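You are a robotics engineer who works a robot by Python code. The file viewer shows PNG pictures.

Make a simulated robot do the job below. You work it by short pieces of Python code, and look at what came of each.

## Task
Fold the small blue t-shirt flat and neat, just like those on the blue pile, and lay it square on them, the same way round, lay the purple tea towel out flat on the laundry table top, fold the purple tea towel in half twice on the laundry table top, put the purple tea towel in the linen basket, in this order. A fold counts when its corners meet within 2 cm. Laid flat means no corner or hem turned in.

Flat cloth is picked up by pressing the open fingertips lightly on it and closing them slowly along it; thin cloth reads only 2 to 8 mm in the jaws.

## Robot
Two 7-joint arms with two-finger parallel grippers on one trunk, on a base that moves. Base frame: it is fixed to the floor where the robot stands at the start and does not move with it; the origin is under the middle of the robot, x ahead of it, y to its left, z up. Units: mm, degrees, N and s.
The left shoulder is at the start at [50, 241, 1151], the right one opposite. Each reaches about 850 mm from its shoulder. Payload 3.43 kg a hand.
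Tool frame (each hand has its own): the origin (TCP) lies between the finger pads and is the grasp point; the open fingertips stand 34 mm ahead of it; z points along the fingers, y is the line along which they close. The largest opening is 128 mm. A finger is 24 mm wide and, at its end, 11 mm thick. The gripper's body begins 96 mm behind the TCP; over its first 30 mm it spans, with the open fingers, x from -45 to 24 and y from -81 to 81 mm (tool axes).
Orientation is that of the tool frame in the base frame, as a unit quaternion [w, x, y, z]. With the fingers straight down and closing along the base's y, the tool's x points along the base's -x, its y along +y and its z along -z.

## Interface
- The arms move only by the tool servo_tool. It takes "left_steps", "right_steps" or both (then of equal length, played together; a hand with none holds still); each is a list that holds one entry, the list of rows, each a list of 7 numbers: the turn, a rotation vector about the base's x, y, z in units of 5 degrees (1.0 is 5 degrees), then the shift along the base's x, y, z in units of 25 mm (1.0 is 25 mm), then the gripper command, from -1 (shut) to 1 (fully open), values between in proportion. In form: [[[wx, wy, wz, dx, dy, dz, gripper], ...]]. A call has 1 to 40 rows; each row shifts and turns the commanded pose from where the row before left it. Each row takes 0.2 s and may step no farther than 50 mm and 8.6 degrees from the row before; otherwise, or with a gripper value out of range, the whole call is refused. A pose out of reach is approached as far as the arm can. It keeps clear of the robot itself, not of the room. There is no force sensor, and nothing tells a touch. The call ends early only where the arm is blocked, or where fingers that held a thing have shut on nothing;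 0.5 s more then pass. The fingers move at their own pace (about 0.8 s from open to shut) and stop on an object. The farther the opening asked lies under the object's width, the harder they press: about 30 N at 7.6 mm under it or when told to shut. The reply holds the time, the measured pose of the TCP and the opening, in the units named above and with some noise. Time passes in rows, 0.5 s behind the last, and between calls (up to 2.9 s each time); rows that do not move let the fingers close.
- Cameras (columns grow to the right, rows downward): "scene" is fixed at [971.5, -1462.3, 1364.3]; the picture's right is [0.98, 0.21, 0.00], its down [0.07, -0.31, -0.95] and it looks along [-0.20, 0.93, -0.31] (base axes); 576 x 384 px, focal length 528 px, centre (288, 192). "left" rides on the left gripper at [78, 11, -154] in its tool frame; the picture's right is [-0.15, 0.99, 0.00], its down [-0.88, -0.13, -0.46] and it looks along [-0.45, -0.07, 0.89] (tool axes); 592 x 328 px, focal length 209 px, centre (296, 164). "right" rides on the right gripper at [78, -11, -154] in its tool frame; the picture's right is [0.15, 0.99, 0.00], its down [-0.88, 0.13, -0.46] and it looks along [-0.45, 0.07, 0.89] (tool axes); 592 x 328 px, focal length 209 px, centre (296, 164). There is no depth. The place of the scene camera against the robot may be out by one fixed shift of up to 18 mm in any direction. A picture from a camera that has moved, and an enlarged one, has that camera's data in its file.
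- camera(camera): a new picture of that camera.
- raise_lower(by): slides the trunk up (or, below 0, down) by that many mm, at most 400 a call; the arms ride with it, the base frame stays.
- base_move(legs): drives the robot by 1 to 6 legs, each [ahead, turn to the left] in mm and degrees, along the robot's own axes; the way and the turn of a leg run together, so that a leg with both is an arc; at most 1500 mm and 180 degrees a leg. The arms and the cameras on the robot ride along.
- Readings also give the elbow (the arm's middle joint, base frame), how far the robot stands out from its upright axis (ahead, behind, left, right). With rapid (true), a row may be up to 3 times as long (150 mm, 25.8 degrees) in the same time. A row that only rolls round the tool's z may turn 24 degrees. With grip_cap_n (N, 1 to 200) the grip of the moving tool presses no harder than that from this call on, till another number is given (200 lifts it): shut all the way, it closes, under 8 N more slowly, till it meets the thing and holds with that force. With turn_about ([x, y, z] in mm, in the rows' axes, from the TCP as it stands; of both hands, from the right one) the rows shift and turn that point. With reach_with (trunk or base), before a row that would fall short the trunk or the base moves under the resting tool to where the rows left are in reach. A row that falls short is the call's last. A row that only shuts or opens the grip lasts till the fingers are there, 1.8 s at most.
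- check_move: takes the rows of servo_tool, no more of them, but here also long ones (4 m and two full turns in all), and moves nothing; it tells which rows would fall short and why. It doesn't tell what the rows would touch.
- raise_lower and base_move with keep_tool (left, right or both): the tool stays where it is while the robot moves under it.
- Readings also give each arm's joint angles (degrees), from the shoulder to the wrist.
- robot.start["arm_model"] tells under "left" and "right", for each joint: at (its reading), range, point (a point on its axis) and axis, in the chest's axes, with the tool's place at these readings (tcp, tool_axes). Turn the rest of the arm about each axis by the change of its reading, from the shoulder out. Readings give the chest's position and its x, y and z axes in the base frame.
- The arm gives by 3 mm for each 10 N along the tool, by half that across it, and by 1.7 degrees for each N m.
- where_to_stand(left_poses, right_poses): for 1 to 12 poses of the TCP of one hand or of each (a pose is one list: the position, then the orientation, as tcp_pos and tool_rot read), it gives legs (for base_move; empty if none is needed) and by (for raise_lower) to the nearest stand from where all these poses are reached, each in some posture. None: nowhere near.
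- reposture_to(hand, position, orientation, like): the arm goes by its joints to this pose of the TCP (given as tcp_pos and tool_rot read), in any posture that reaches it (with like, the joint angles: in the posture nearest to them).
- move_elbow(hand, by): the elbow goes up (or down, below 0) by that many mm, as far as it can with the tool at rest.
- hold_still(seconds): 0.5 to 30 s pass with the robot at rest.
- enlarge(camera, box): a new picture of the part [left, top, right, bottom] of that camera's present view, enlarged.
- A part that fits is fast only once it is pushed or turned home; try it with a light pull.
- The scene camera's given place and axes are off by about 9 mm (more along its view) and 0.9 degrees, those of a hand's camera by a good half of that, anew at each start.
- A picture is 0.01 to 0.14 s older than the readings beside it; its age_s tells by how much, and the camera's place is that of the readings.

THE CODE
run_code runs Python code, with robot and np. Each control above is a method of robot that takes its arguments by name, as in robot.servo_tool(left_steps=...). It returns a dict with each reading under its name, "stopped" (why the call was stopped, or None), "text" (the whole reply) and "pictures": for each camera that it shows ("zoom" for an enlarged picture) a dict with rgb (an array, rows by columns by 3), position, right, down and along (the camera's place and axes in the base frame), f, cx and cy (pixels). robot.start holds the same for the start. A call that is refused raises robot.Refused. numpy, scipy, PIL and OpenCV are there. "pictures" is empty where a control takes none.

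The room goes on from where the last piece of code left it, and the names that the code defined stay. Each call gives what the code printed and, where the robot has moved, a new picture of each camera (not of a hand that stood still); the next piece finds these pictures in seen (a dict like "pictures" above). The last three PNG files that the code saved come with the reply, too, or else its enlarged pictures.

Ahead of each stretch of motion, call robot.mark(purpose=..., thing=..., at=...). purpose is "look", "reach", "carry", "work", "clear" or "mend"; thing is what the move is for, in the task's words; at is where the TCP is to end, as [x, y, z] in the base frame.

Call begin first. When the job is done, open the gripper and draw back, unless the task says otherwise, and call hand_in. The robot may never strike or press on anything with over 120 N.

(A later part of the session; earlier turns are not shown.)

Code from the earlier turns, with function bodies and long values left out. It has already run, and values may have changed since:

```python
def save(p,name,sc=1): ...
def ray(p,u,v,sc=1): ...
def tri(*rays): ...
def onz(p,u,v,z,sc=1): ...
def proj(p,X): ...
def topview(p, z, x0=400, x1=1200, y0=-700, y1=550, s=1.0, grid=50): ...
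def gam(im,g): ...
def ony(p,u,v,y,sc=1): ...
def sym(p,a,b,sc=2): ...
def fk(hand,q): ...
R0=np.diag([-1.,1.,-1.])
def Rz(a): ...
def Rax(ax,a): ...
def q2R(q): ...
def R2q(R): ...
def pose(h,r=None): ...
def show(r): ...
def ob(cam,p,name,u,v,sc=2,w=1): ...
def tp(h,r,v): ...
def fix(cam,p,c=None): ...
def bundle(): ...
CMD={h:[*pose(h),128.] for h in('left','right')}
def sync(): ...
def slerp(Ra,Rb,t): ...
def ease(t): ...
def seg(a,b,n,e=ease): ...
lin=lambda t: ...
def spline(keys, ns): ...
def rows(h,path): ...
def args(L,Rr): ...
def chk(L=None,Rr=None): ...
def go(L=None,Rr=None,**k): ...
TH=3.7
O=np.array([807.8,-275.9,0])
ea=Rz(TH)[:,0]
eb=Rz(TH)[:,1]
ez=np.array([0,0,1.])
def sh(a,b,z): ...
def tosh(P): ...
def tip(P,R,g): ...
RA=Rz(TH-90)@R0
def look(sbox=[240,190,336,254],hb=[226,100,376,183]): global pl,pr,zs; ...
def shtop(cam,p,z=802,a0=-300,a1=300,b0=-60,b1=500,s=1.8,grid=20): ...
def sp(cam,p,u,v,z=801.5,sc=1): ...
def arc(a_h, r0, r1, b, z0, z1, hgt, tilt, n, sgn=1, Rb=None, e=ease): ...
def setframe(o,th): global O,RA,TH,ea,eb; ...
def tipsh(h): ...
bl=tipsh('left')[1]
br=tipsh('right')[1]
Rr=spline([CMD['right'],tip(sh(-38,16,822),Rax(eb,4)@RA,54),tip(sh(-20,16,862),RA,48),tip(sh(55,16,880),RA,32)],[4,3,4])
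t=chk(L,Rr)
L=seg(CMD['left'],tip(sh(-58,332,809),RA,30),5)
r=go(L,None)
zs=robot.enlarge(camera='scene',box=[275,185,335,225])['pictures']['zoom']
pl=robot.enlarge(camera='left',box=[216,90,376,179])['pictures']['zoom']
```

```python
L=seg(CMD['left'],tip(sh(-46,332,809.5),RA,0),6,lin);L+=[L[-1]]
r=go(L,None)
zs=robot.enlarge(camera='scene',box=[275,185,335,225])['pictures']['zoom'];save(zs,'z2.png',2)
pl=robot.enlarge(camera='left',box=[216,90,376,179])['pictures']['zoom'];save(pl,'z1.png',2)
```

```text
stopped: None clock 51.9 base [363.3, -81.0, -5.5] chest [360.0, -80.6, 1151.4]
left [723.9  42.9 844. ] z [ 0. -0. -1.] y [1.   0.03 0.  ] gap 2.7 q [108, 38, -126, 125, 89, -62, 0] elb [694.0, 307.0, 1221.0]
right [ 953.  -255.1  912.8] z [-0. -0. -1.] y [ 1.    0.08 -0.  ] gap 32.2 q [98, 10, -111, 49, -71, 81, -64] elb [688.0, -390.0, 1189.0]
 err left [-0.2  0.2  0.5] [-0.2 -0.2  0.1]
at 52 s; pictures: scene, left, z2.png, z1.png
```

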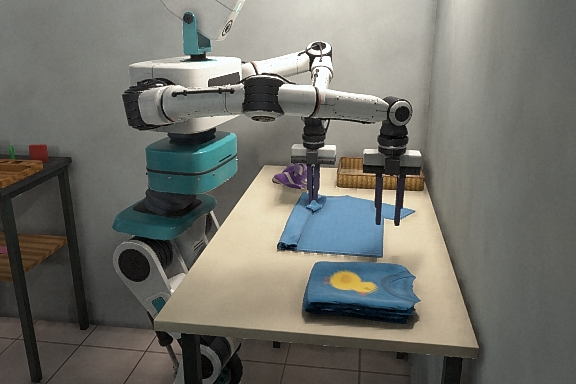

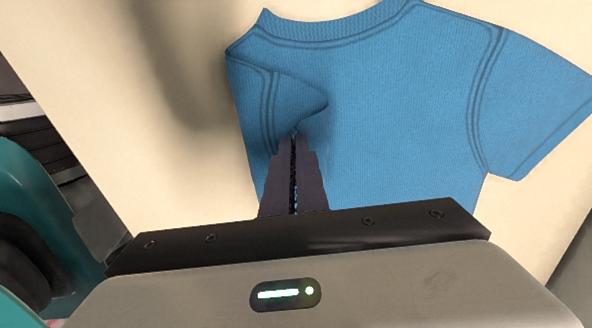

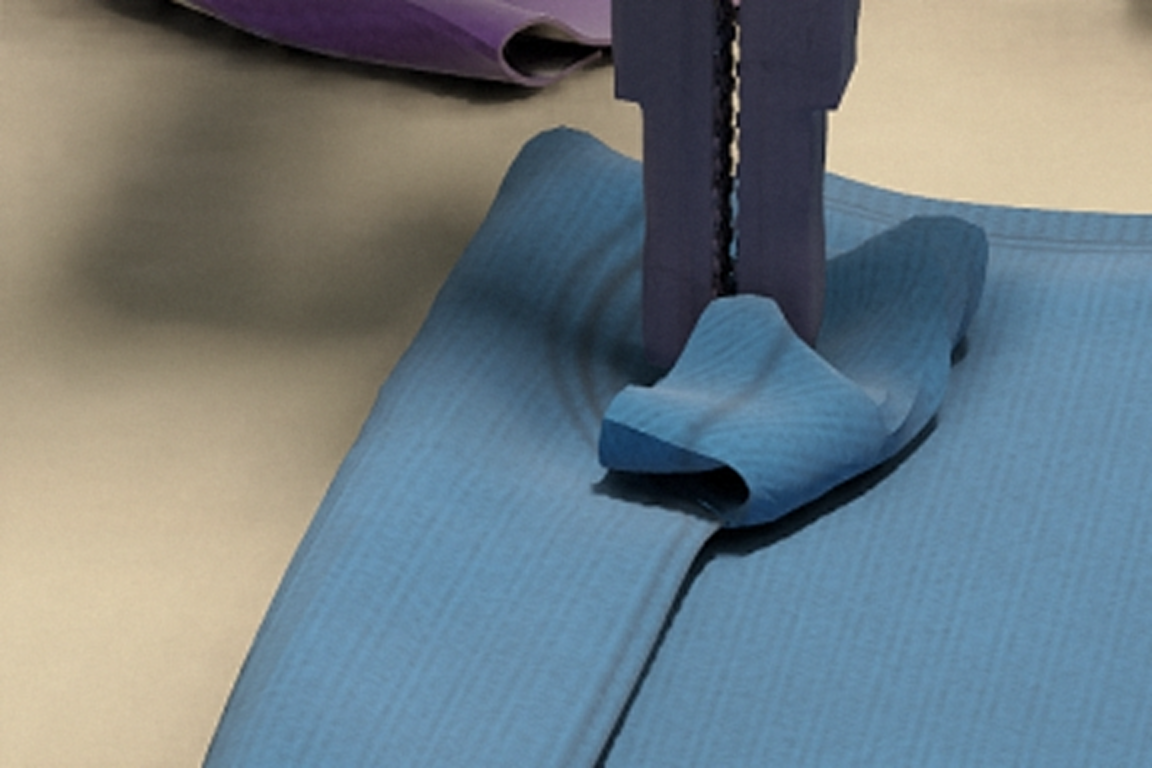

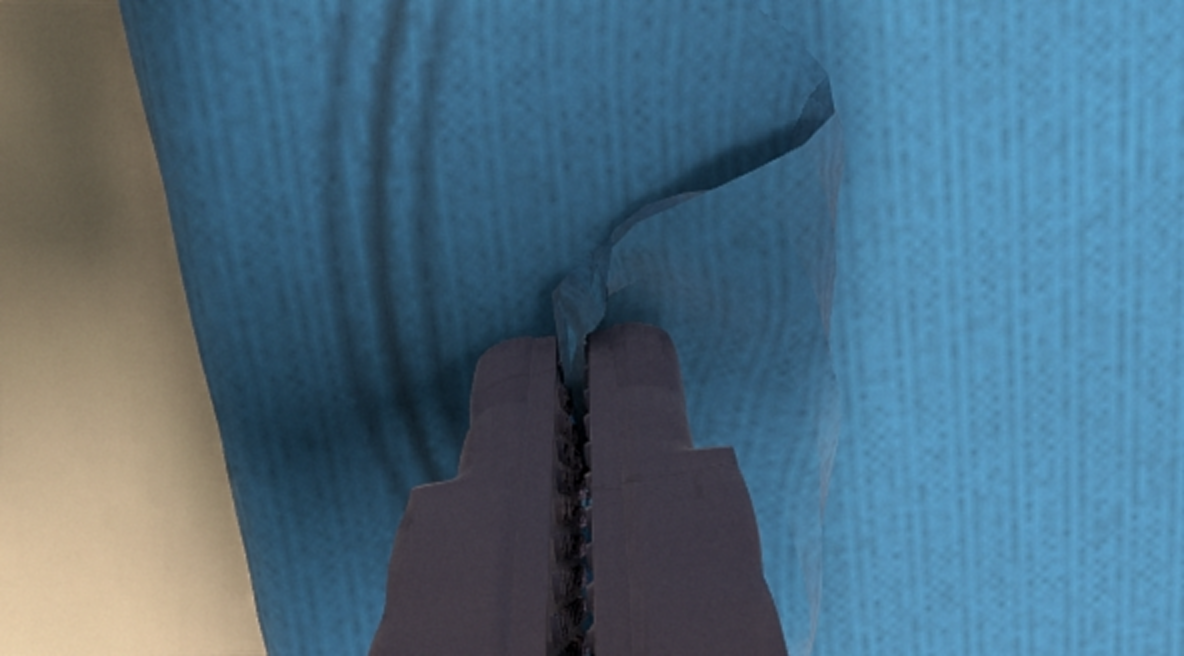

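```python
L=spline([CMD['left'],tip(sh(-32,332,842),Rax(eb,8)@RA,0),tip(sh(5,332,848),Rax(eb,24)@RA,0),tip(sh(28,332,824),Rax(eb,40)@RA,0)],[3,4,4])
t=chk(L,None)
if 'every row' in t:
    r=go(L,None)
    zs=robot.enlarge(camera='scene',box=[280,180,370,240])['pictures']['zoom'];save(zs,'z2.png',2)
    pl=robot.enlarge(camera='left',box=[216,90,376,179])['pictures']['zoom'];save(pl,'z1.png',2)
    a=shtop('left',robot.camera(camera='left')['pictures']['left'],808,a0=-130,a1=110,b0=220,b1=460,s=3.5);save(a,'z3.png')
```

```text
left_steps 11 max step 15.4 max turn 4.0
every row is in reach
stopped: None clock 54.5 base [363.4, -81.0, -5.5] chest [360.0, -80.6, 1150.5]
left [820.   45.7 850.6] z [-0.64 -0.02 -0.77] y [ 0.77  0.02 -0.64] gap 2.7 q [89, 19, -116, 54, 130, -100, -53] elb [738.0, 208.0, 1137.0]
right [ 953.1 -255.2  912.9] z [-0. -0. -1.] y [ 1.    0.08 -0.  ] gap 32.2 q [98, 10, -111, 49, -71, 81, -64] elb [688.0, -390.0, 1189.0]
 err left [ 0.1 -0.   0.6] [-0.1 -0.1  0. ]
at 55 s; pictures: scene, left, z2.png, z1.png, z3.png
```

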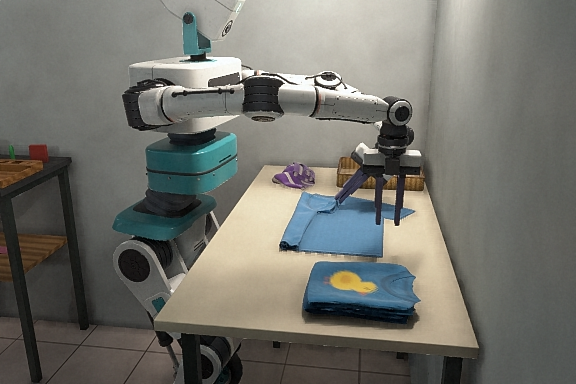

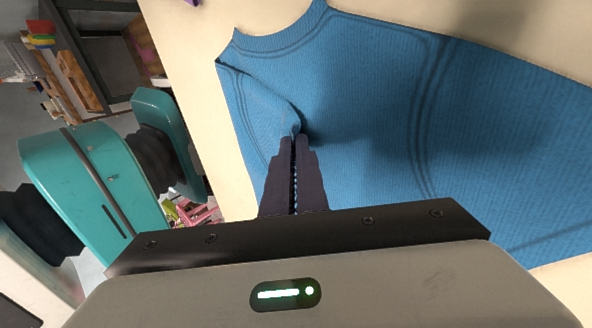

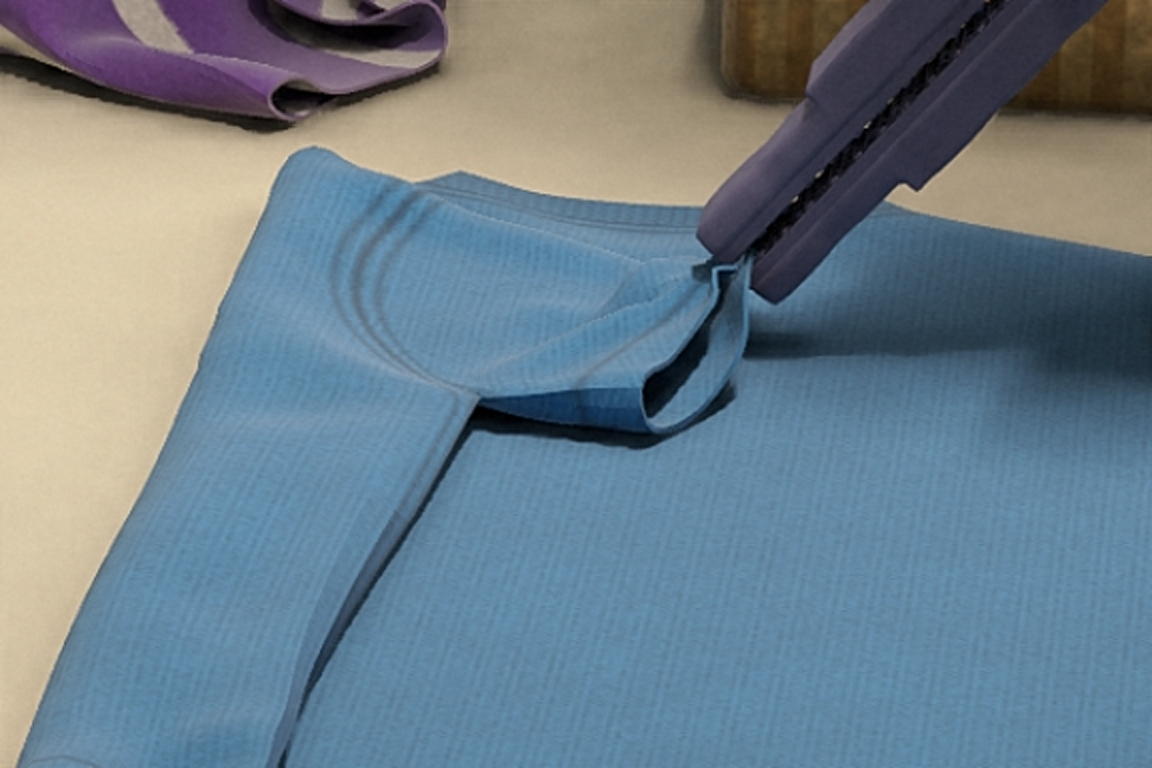

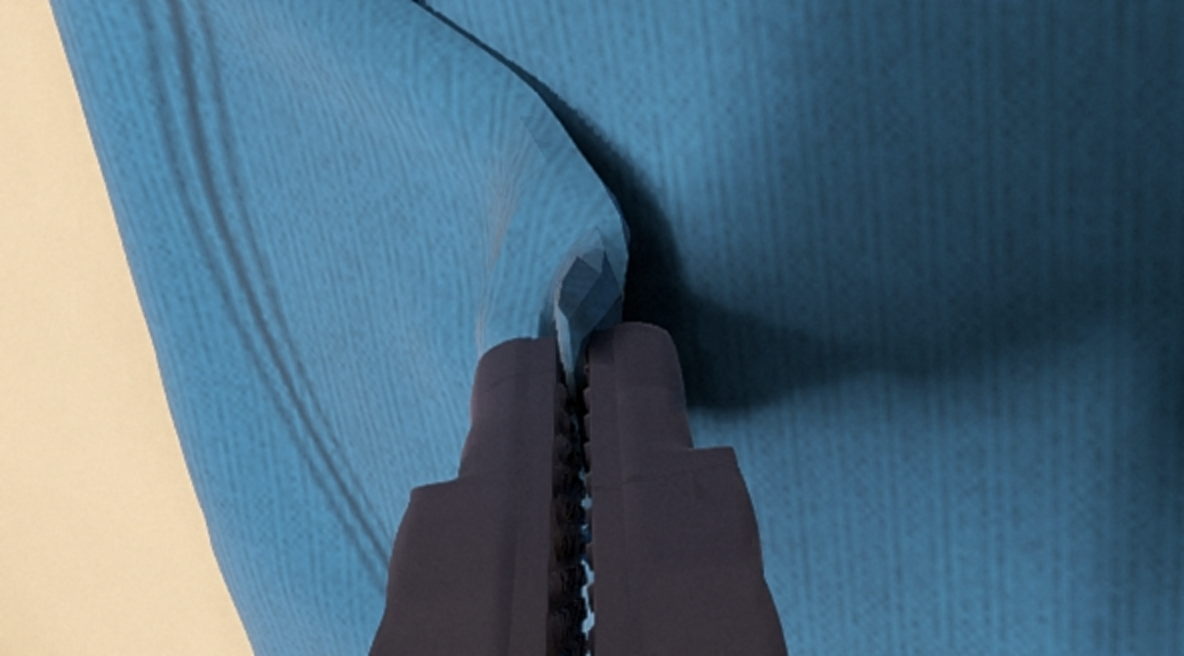

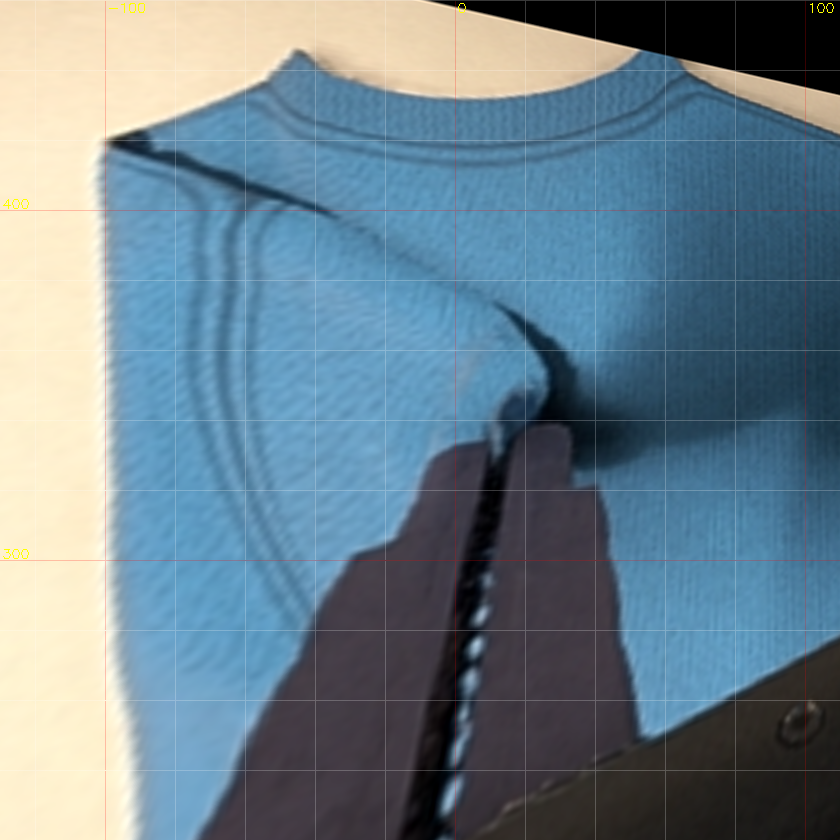

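```python
robot.mark(purpose='clear',thing='small blue t-shirt',at=sh(100,332,900).round().tolist())
L=spline([CMD['left'],tip(sh(30,332,832),Rax(eb,38)@RA,26),tip(sh(58,332,866),Rax(eb,26)@RA,30),tip(sh(130,332,885),Rax(eb,8)@RA,30)],[3,3,4])
t=chk(L,None)
if 'every row' in t:
    r=go(L,None)
    zs=robot.enlarge(camera='scene',box=[265,180,385,260])['pictures']['zoom'];save(zs,'z2.png',2)
    pl=robot.camera(camera='left')['pictures']['left'];pr=robot.camera(camera='right')['pictures']['right']
    a=shtop('left',pl,806,a0=-160,a1=280,b0=200,b1=480,s=2.2);b=shtop('right',pr,806,a0=-160,a1=280,b0=-20,b1=200,s=2.2)
    save(np.vstack([a,b]),'z3.png')
```

```text
left_steps 10 max step 19.3 max turn 4.5
every row is in reach
stopped: None clock 57.1 base [363.4, -81.0, -5.5] chest [360.1, -80.6, 1150.7]
left [905.3  48.8 918.9] z [-0.14 -0.01 -0.99] y [ 0.99  0.03 -0.14] gap 30.8 q [106, 26, -117, 72, 116, -81, -44] elb [721.0, 247.0, 1219.0]
right [ 953.1 -255.1  912.8] z [-0. -0. -1.] y [ 1.    0.08 -0.  ] gap 32.2 q [98, 10, -111, 49, -71, 81, -64] elb [688.0, -390.0, 1189.0]
 err left [0.6 0.4 0.2] [-0.   0.1 -0. ]
at 57 s; pictures: scene, left, z2.png, z3.png
```

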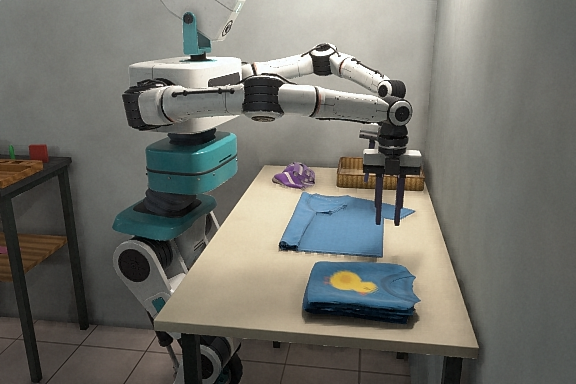

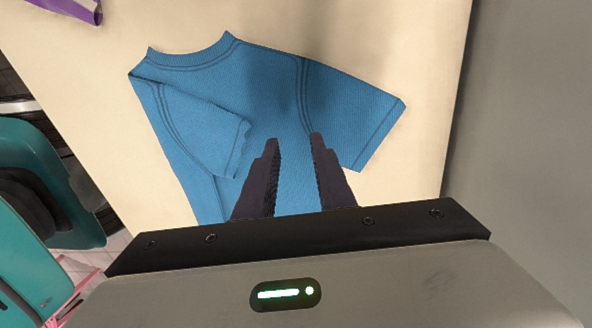

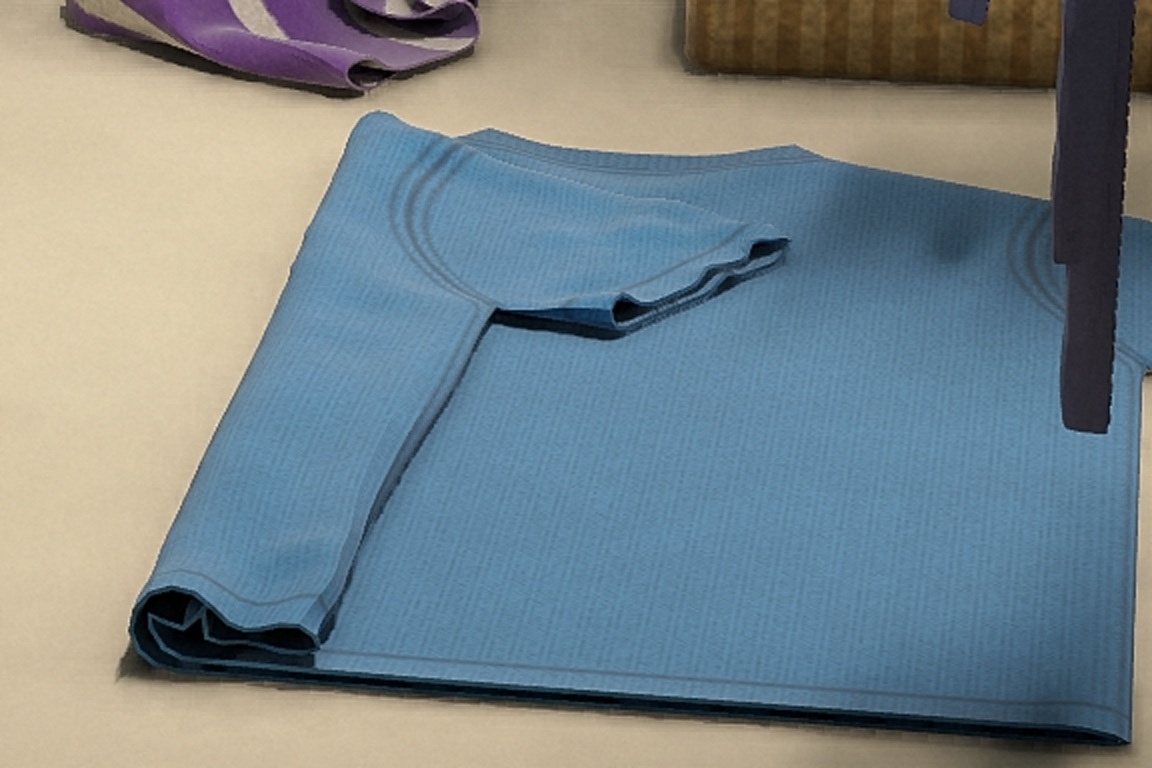

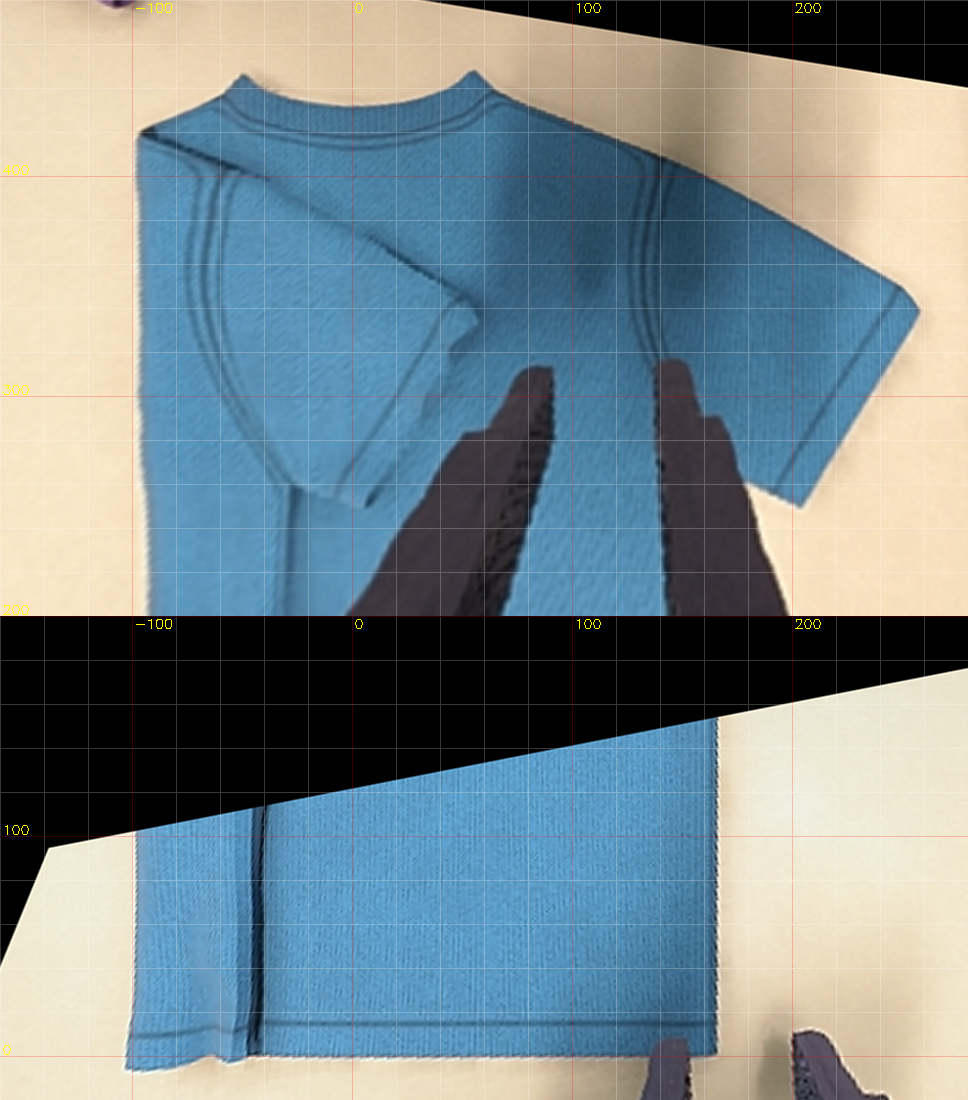

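```python
print('apex hem',sp('scene',zs,128,628,810,2),'apex sh',sp('scene',zs,350,135,808,2))
print('tip',sp('left',pl,405.5,106.5),'hem',sp('right',pr,289,144))
robot.mark(purpose='reach',thing='small blue t-shirt (far sleeve and hem corner)',at=sh(236,333,834).round().tolist())
L=spline([CMD['left'],tip(sh(228,333,840),RA,30),tip(sh(235,333,799.5),RA,30)],[5,4])
Rr=spline([CMD['right'],tip(sh(148,17,835),RA,30),tip(sh(144,17,799.5),RA,30)],[5,4])
t=chk(L,Rr)
if 'every row' in t:
    r=go(L,Rr)
    look(sbox=[335,190,431,264])
```

```text
apex hem [-89.3   6.  810. ] apex sh [-95.2 415.1 808. ]
tip [258.7 338.4 801.5] hem [1.674e+02 4.000e-01 8.015e+02]
left_steps 9 max step 28.4 max turn 1.6
right_steps 9 max step 11.7 max turn 0.6
every row is in reach
stopped: None clock 59.8 base [363.4, -81.0, -5.5] chest [359.3, -80.5, 1150.2]
left [1004.3   52.4  836. ] z [ 0.01 -0.   -1.  ] y [1.   0.03 0.01] gap 29.7 q [91, 14, -117, 41, 111, -74, -58] elb [742.0, 180.0, 1148.0]
right [ 924.2 -266.2  836.3] z [ 0. -0. -1.] y [1.   0.03 0.  ] gap 29.2 q [94, 16, -114, 61, -75, 72, -55] elb [683.0, -420.0, 1161.0]
 err left [-0.6 -0.1  2.5] [-0.1 -0.4  0.1]
 err right [ 0.3 -0.   2.8] [-0.2 -0.1  0.1]
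at 60 s; pictures: scene, right, left, z1.png, z2.png, z3.png
```

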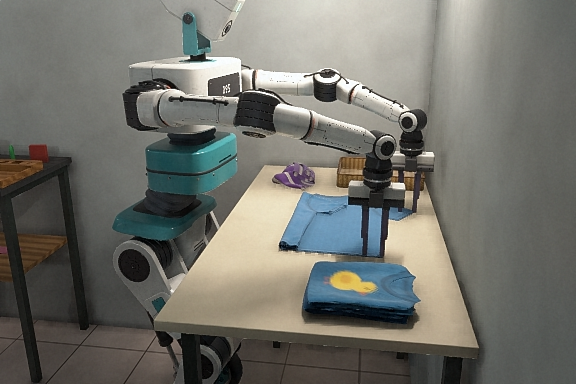

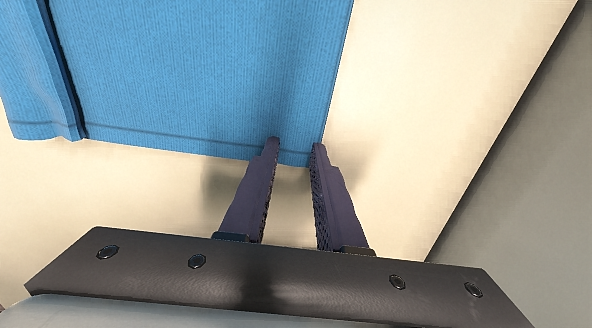

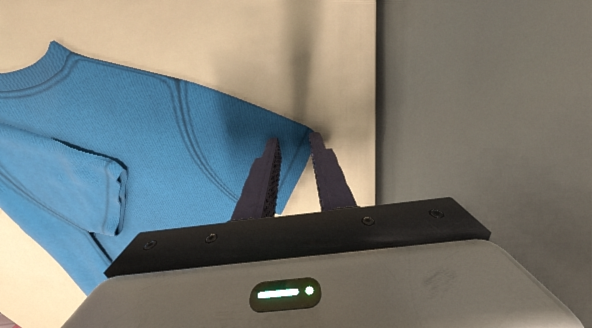

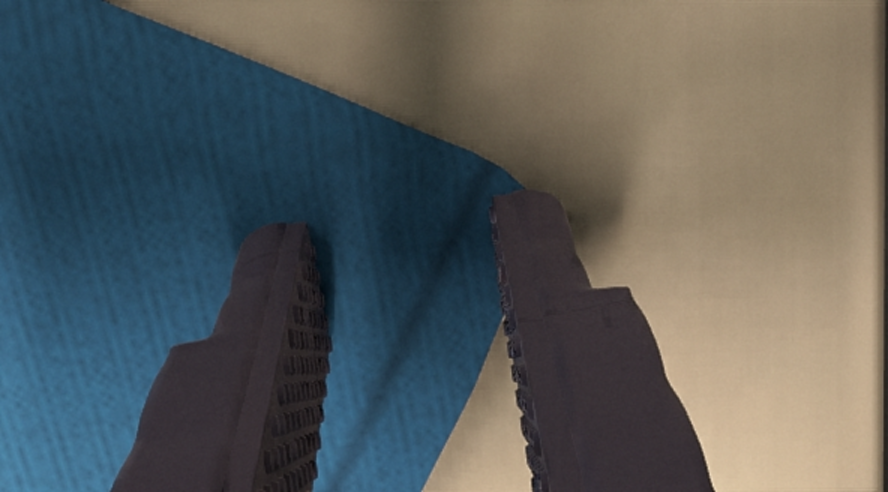

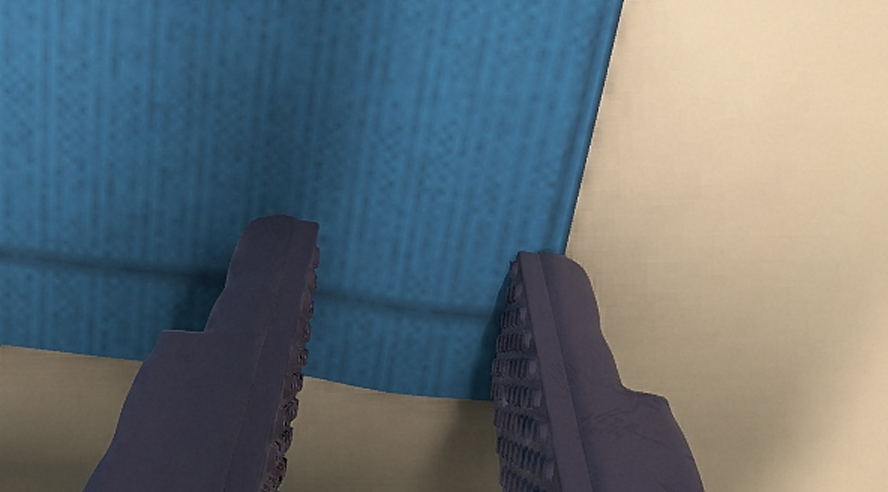

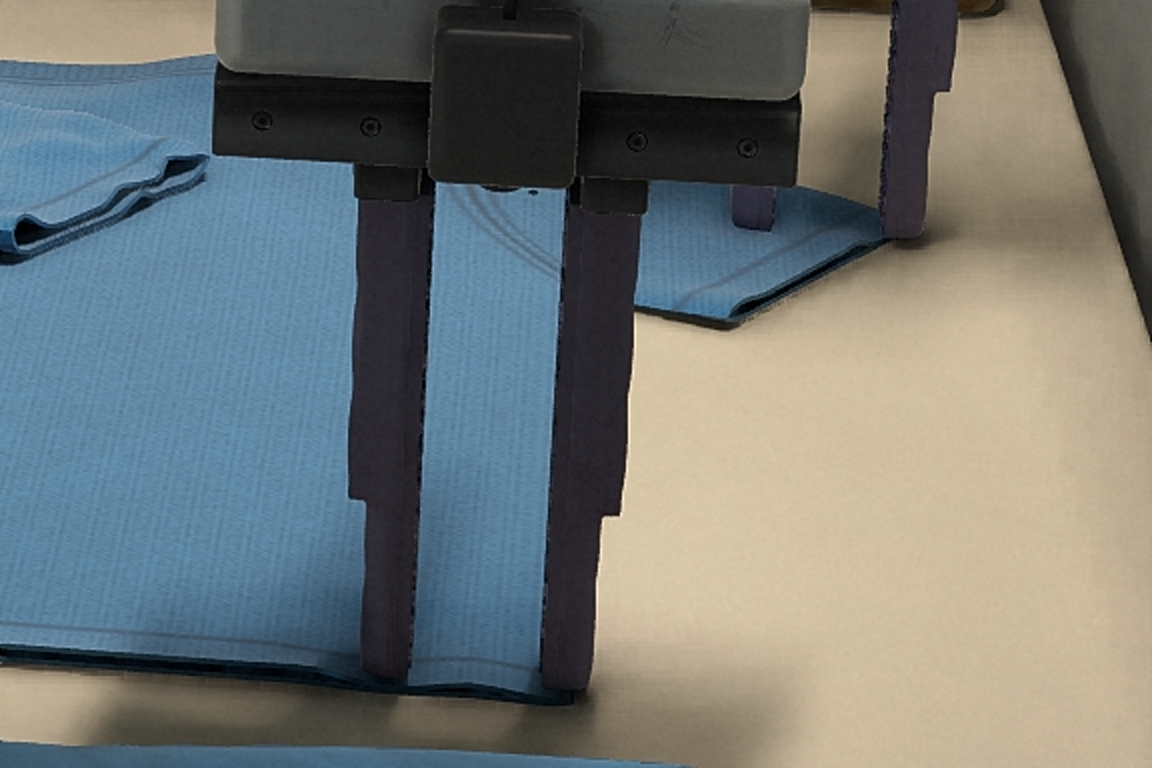

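```python
robot.mark(purpose='work',thing='small blue t-shirt (fold the far side in)',at=sh(-35,333,856).round().tolist())
def pinch(h,shift,n=7,dz=0.5,R2=None):
    # jaws close evenly; the hand follows one row later so that one finger stays put
    p,R,g=CMD[h];out=[]
    for i in range(1,n+2):
        s=np.clip((i-0.7)/n,0,1)
        out.append((p+np.array(shift)*s+ez*dz*s,R if R2 is None else slerp(R,R2,s),g*max(0,1-i/n)))
    return out
L=pinch('left',-13*ea);Rr=pinch('right',-12.5*ea)
r=go(L,Rr)
look(sbox=[335,190,431,264])
```

```text
stopped: None clock 62.2 base [363.4, -81.0, -5.5] chest [359.5, -80.5, 1150.1]
left [992.   51.6 836.3] z [ 0.  0. -1.] y [1.   0.03 0.  ] gap 3.6 q [93, 16, -117, 48, 110, -73, -55] elb [741.0, 194.0, 1155.0]
right [ 912.1 -266.4  836.5] z [ 0.01  0.   -1.  ] y [1.   0.04 0.01] gap 5.0 q [94, 18, -114, 66, -76, 71, -53] elb [678.0, -432.0, 1166.0]
 err left [ 0.1 -0.5  2.3] [ 0.1 -0.1  0.1]
 err right [0.7 0.2 2.5] [ 0.  -0.3  0.3]
at 62 s; pictures: scene, right, left, z1.png, z2.png, z3.png
```

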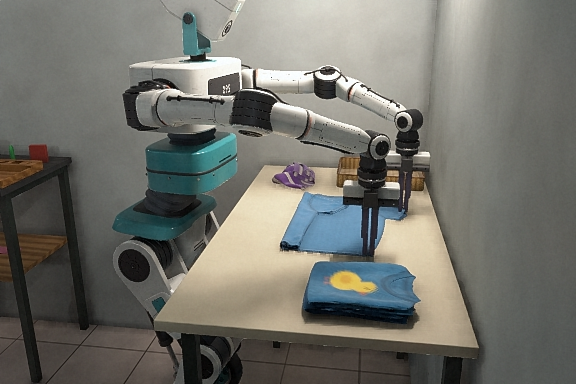

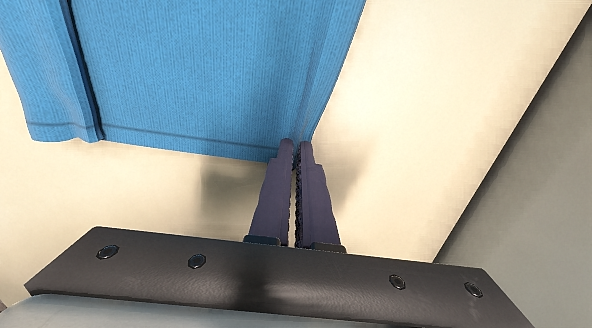

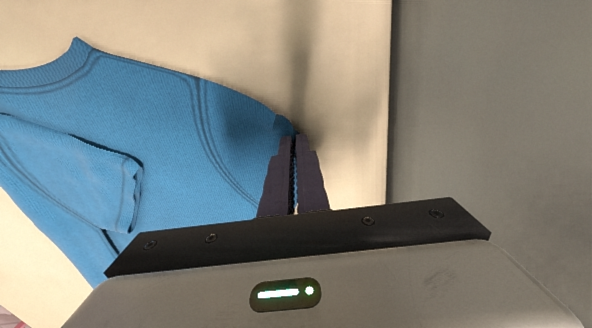

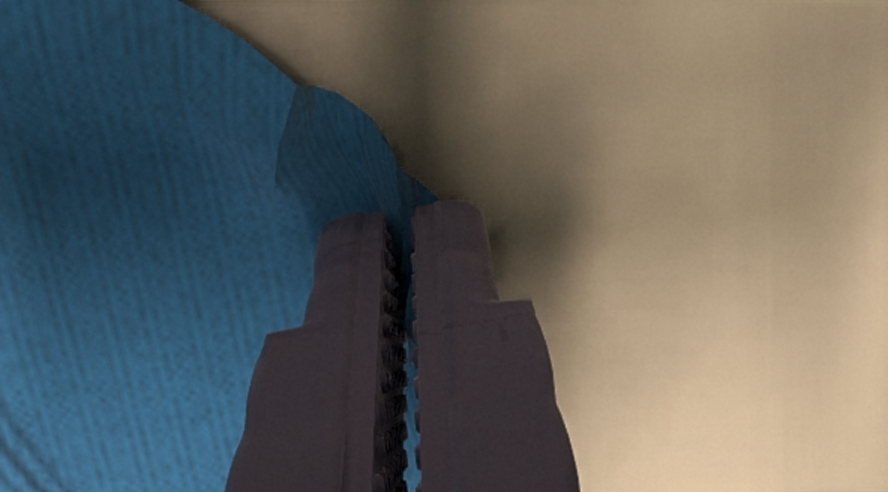

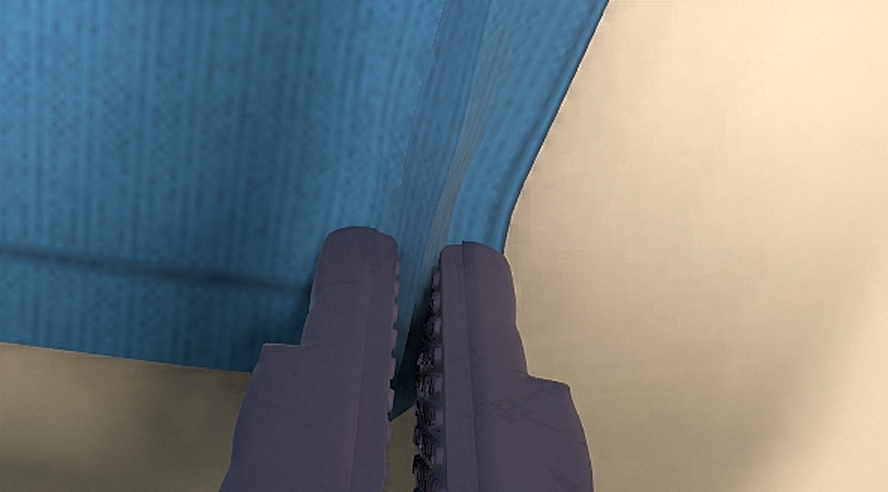

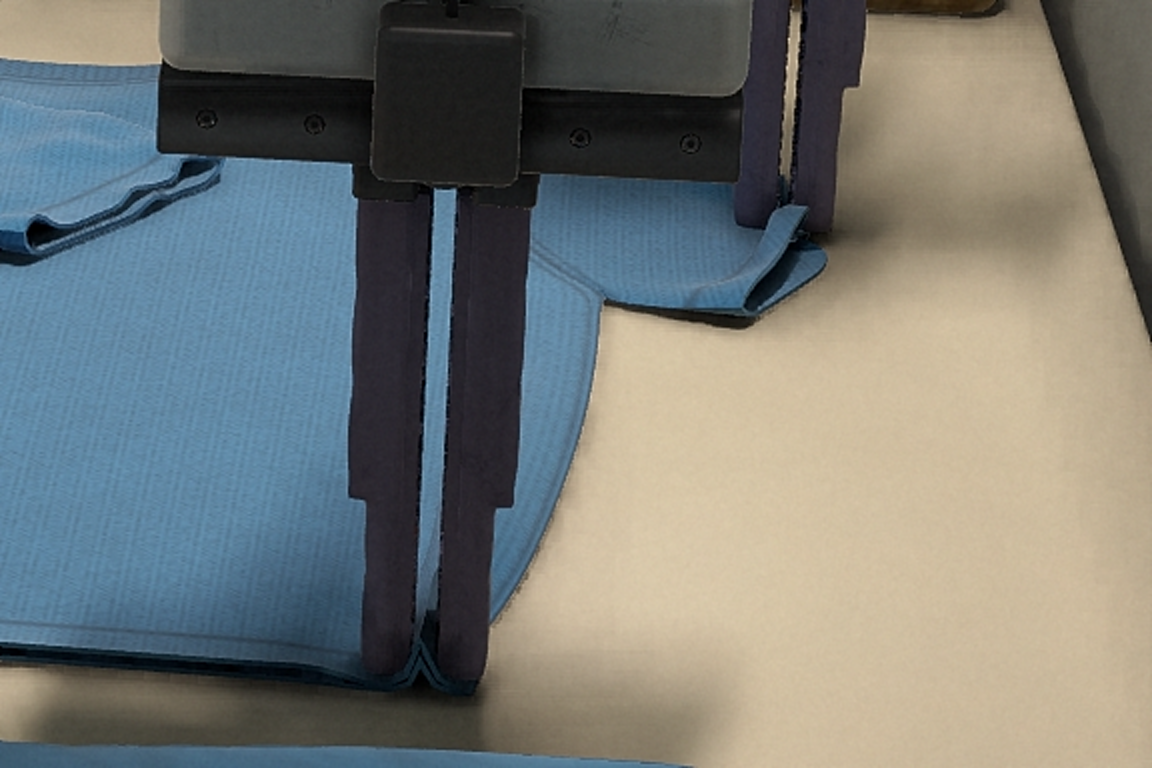

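```python
L=arc(104,118,113,333,803,830,95,28,14,sgn=-1);Rr=arc(100,31.5,34,17,803,824,24,32,14,sgn=-1)
t=chk(L,Rr)
if 'every row' in t:
    r=go(L,Rr)
    zs=robot.enlarge(camera='scene',box=[265,180,385,260])['pictures']['zoom'];save(zs,'z2.png',2)
    pl=robot.camera(camera='left')['pictures']['left'];pr=robot.camera(camera='right')['pictures']['right']
    a=shtop('left',pl,808,a0=-160,a1=200,b0=200,b1=480,s=2.2);b=shtop('right',pr,808,a0=-160,a1=200,b0=-20,b1=200,s=2.2)
    save(np.vstack([a,b]),'z3.png')
```

```text
left_steps 14 max step 33.9 max turn 2.5
right_steps 14 max step 10.9 max turn 2.8
every row is in reach
stopped: None clock 65.4 base [363.4, -81.0, -5.5] chest [360.1, -80.7, 1149.6]
left [744.9  44.3 860.4] z [ 0.47  0.02 -0.88] y [0.88 0.03 0.47] gap 3.4 q [108, 35, -128, 140, 50, -74, 32] elb [702.0, 293.0, 1218.0]
right [ 828.3 -269.4  852.7] z [ 0.53  0.02 -0.85] y [0.85 0.03 0.53] gap 3.8 q [104, 37, -126, 121, -132, 57, 4] elb [621.0, -523.0, 1200.0]
 err left [-0.2 -0.1  0.4] [ 0.2  0.1 -0.1]
 err right [ 0.4 -0.2 -0.1] [0.2 0.1 0. ]
at 65 s; pictures: scene, right, left, z2.png, z3.png
```

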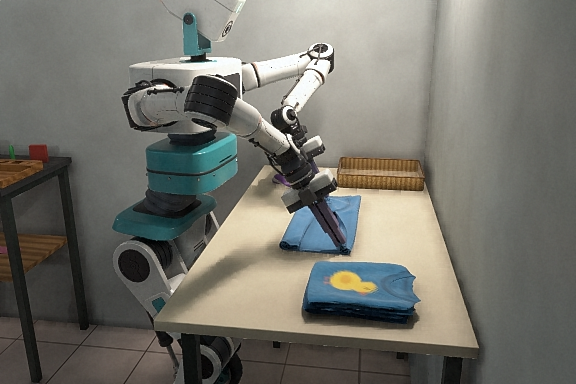

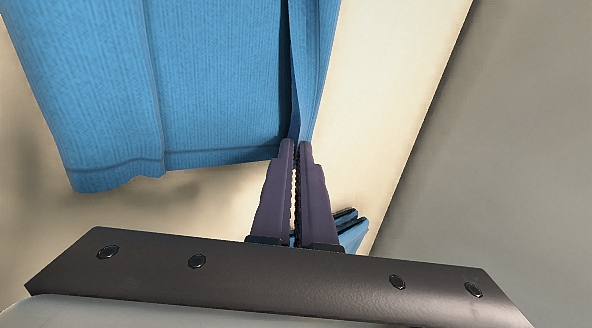

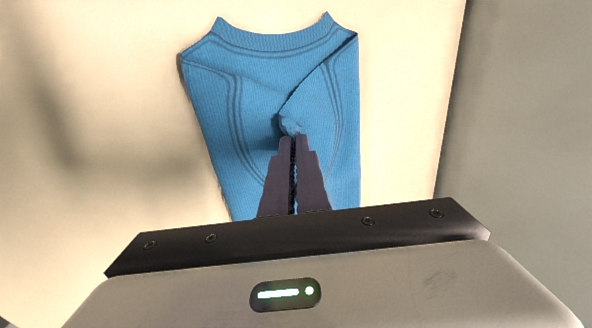

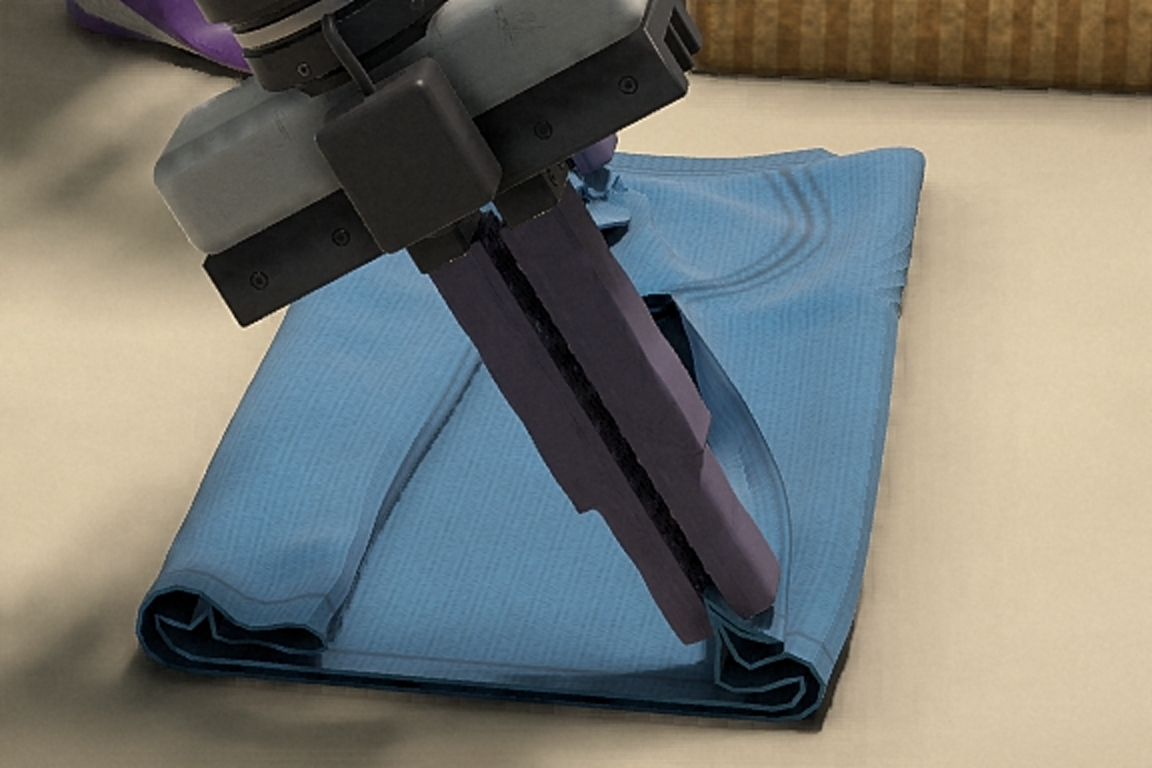

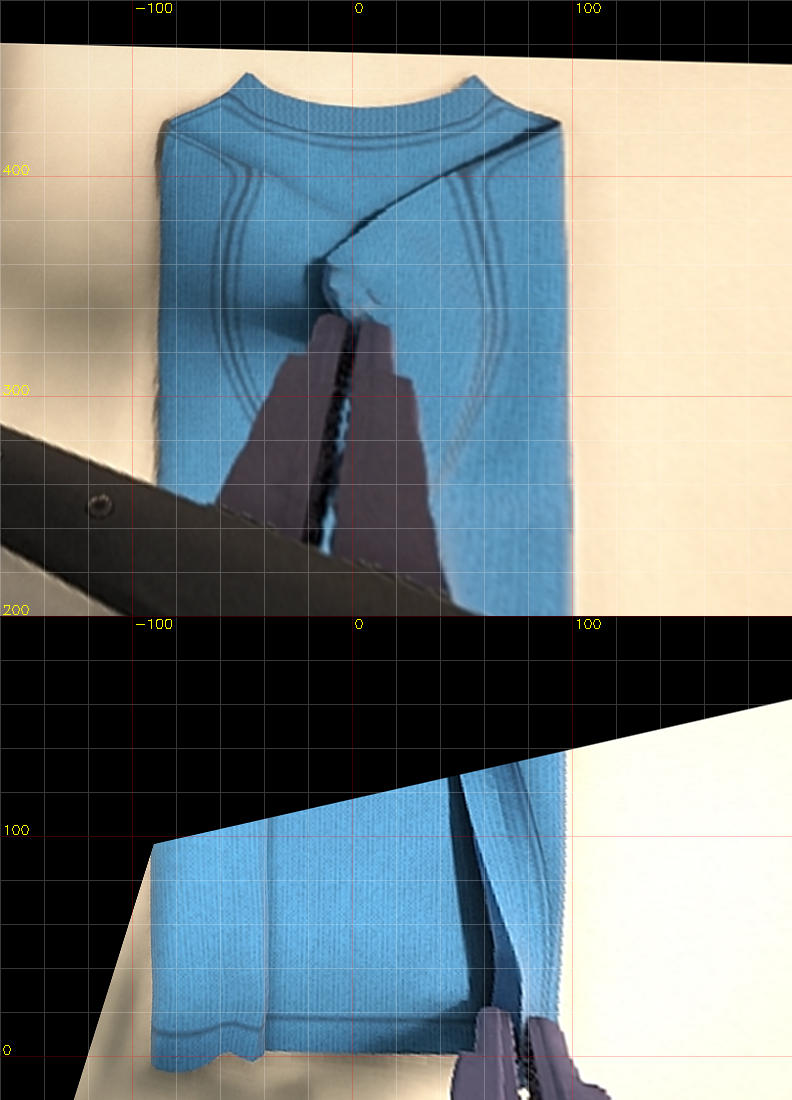

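```python
robot.mark(purpose='clear',thing='small blue t-shirt',at=sh(-34,333,875).round().tolist())
L=seg(CMD['left'],tip(sh(-34,333,838),Rax(eb,-12)@RA,52),5,lin);Rr=seg(CMD['right'],tip(sh(39,17,826),Rax(eb,-8)@RA,56),5,lin)
t=chk(L,Rr)
if 'every row' in t:
    r=go(L,Rr)
    look(sbox=[265,180,385,260],hb=[146,40,446,206])
```

```text
left_steps 5 max step 3.9 max turn 3.2
right_steps 5 max step 3.1 max turn 4.8
every row is in reach
stopped: None clock 66.8 base [363.4, -81.0, -5.5] chest [360.1, -80.6, 1149.9]
left [729.2  43.8 871.3] z [ 0.21  0.01 -0.98] y [0.98 0.03 0.21] gap 52.4 q [112, 39, -124, 134, 76, -66, 13] elb [687.0, 312.0, 1233.0]
right [ 814.2 -269.   859.2] z [ 0.14  0.   -0.99] y [0.99 0.03 0.14] gap 56.3 q [107, 32, -123, 105, -89, 60, -27] elb [635.0, -499.0, 1221.0]
 err left [ 0.2 -0.1  0. ] [ 0.1 -0.1 -0. ]
 err right [-0.   0.6 -0.5] [-0.1  0.  -0. ]
at 67 s; pictures: scene, right, left, z1.png, z2.png, z3.png
```

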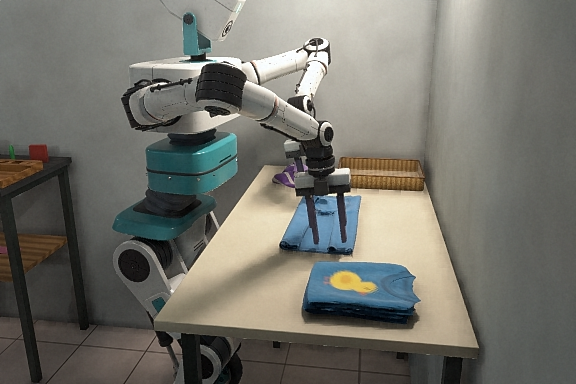

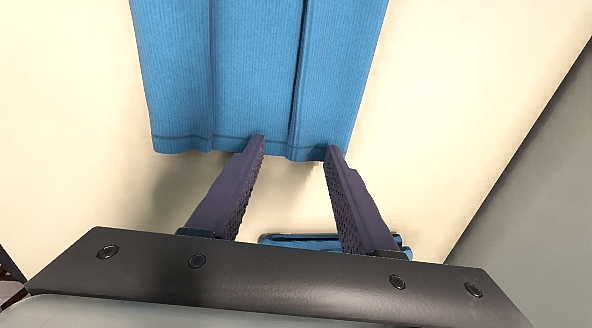

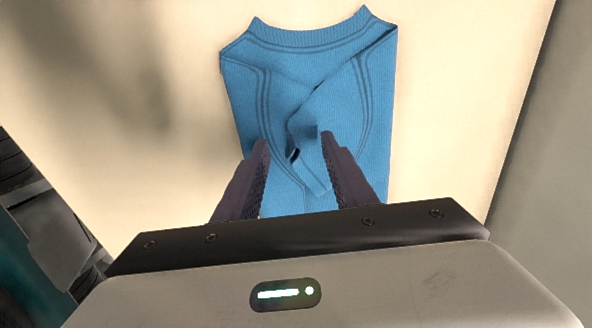

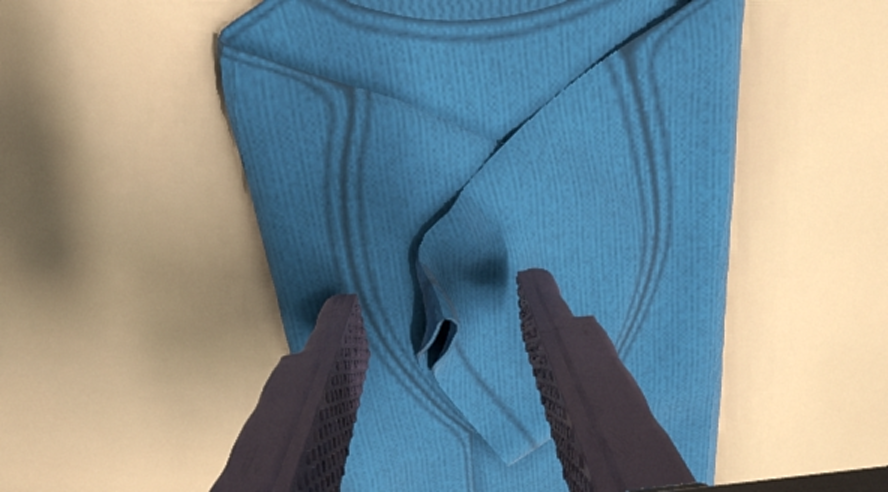

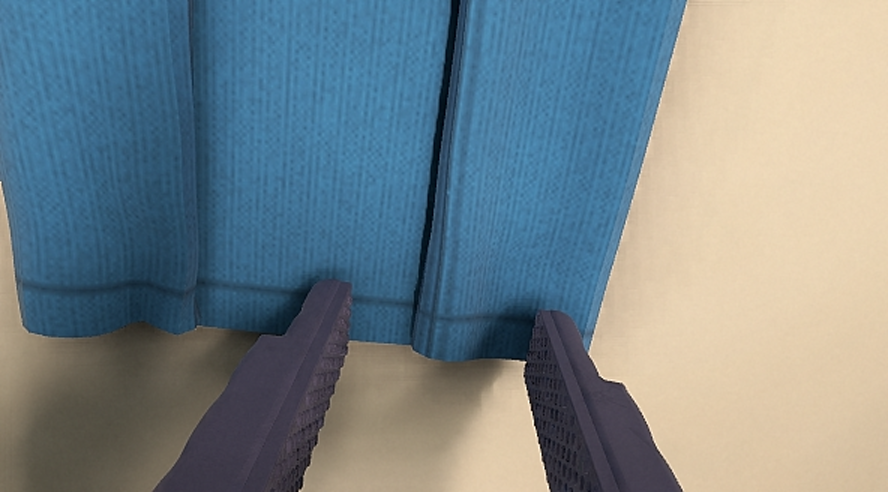

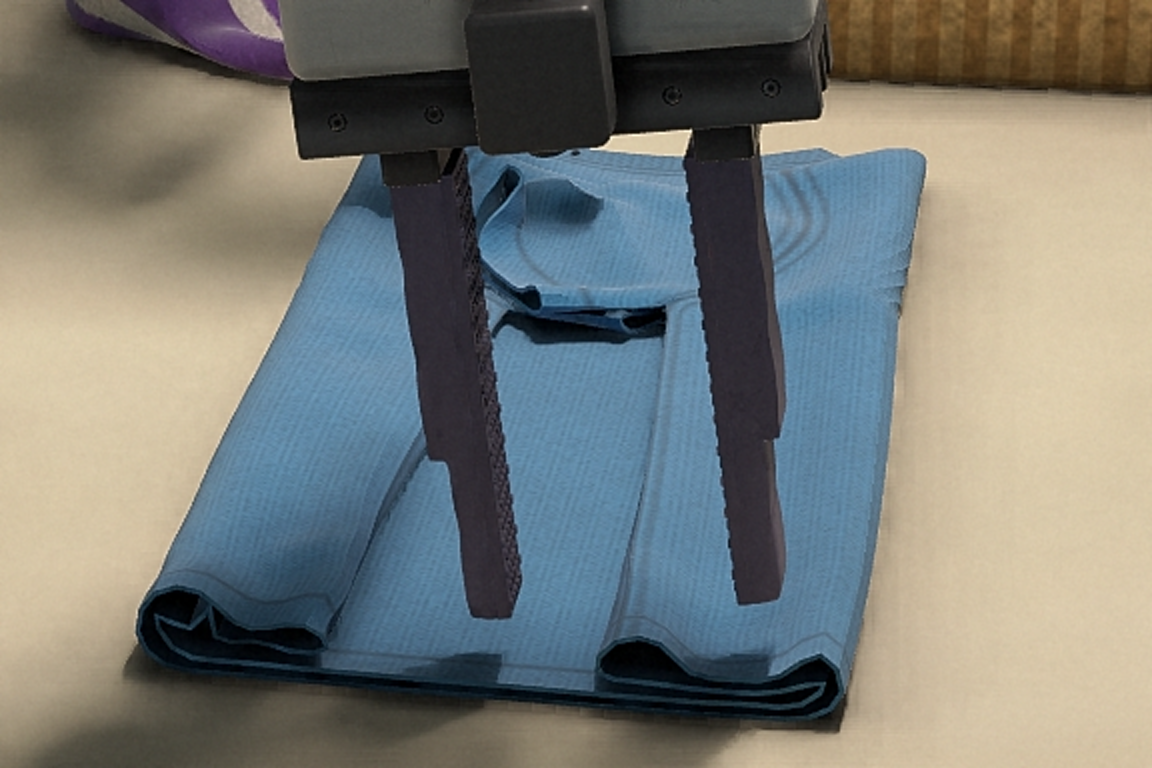

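```python
robot.mark(purpose='work',thing='small blue t-shirt (smooth the cuff down)',at=sh(-80,333,858).round().tolist())
L=spline([CMD['left'],tip(sh(-40,335,824),Rax(eb,-4)@RA,50),tip(sh(-72,335,822),RA,40),tip(sh(-76,330,850),RA,40)],[2,4,2])
Rr=seg(CMD['right'],tip(sh(10,5,870),Rz(-25)@RA,40),8)
t=chk(L,Rr)
if 'every row' in t:
    r=go(L,Rr)
    look(sbox=[265,180,385,260],hb=[146,40,446,206])
```

```text
left_steps 8 max step 19.0 max turn 4.0
right_steps 8 max step 8.0 max turn 4.0
every row is in reach
stopped: None clock 69.2 base [363.4, -81.0, -5.5] chest [360.1, -80.6, 1150.6]
left [693.7  39.7 884.7] z [-0.  0. -1.] y [1.   0.03 0.  ] gap 39.4 q [112, 40, -121, 132, 93, -67, 4] elb [683.0, 317.0, 1237.0]
right [ 791.  -282.5  903.7] z [-0.  0. -1.] y [ 0.92 -0.39 -0.01] gap 41.2 q [112, 34, -120, 104, -76, 70, -10] elb [621.0, -509.0, 1240.0]
 err left [-0.5 -0.1  0.7] [ 0.2  0.  -0.1]
 err right [ 0.7 -0.1 -0.3] [ 0.2  0.3 -0.1]
at 69 s; pictures: scene, right, left, z1.png, z2.png, z3.png
```

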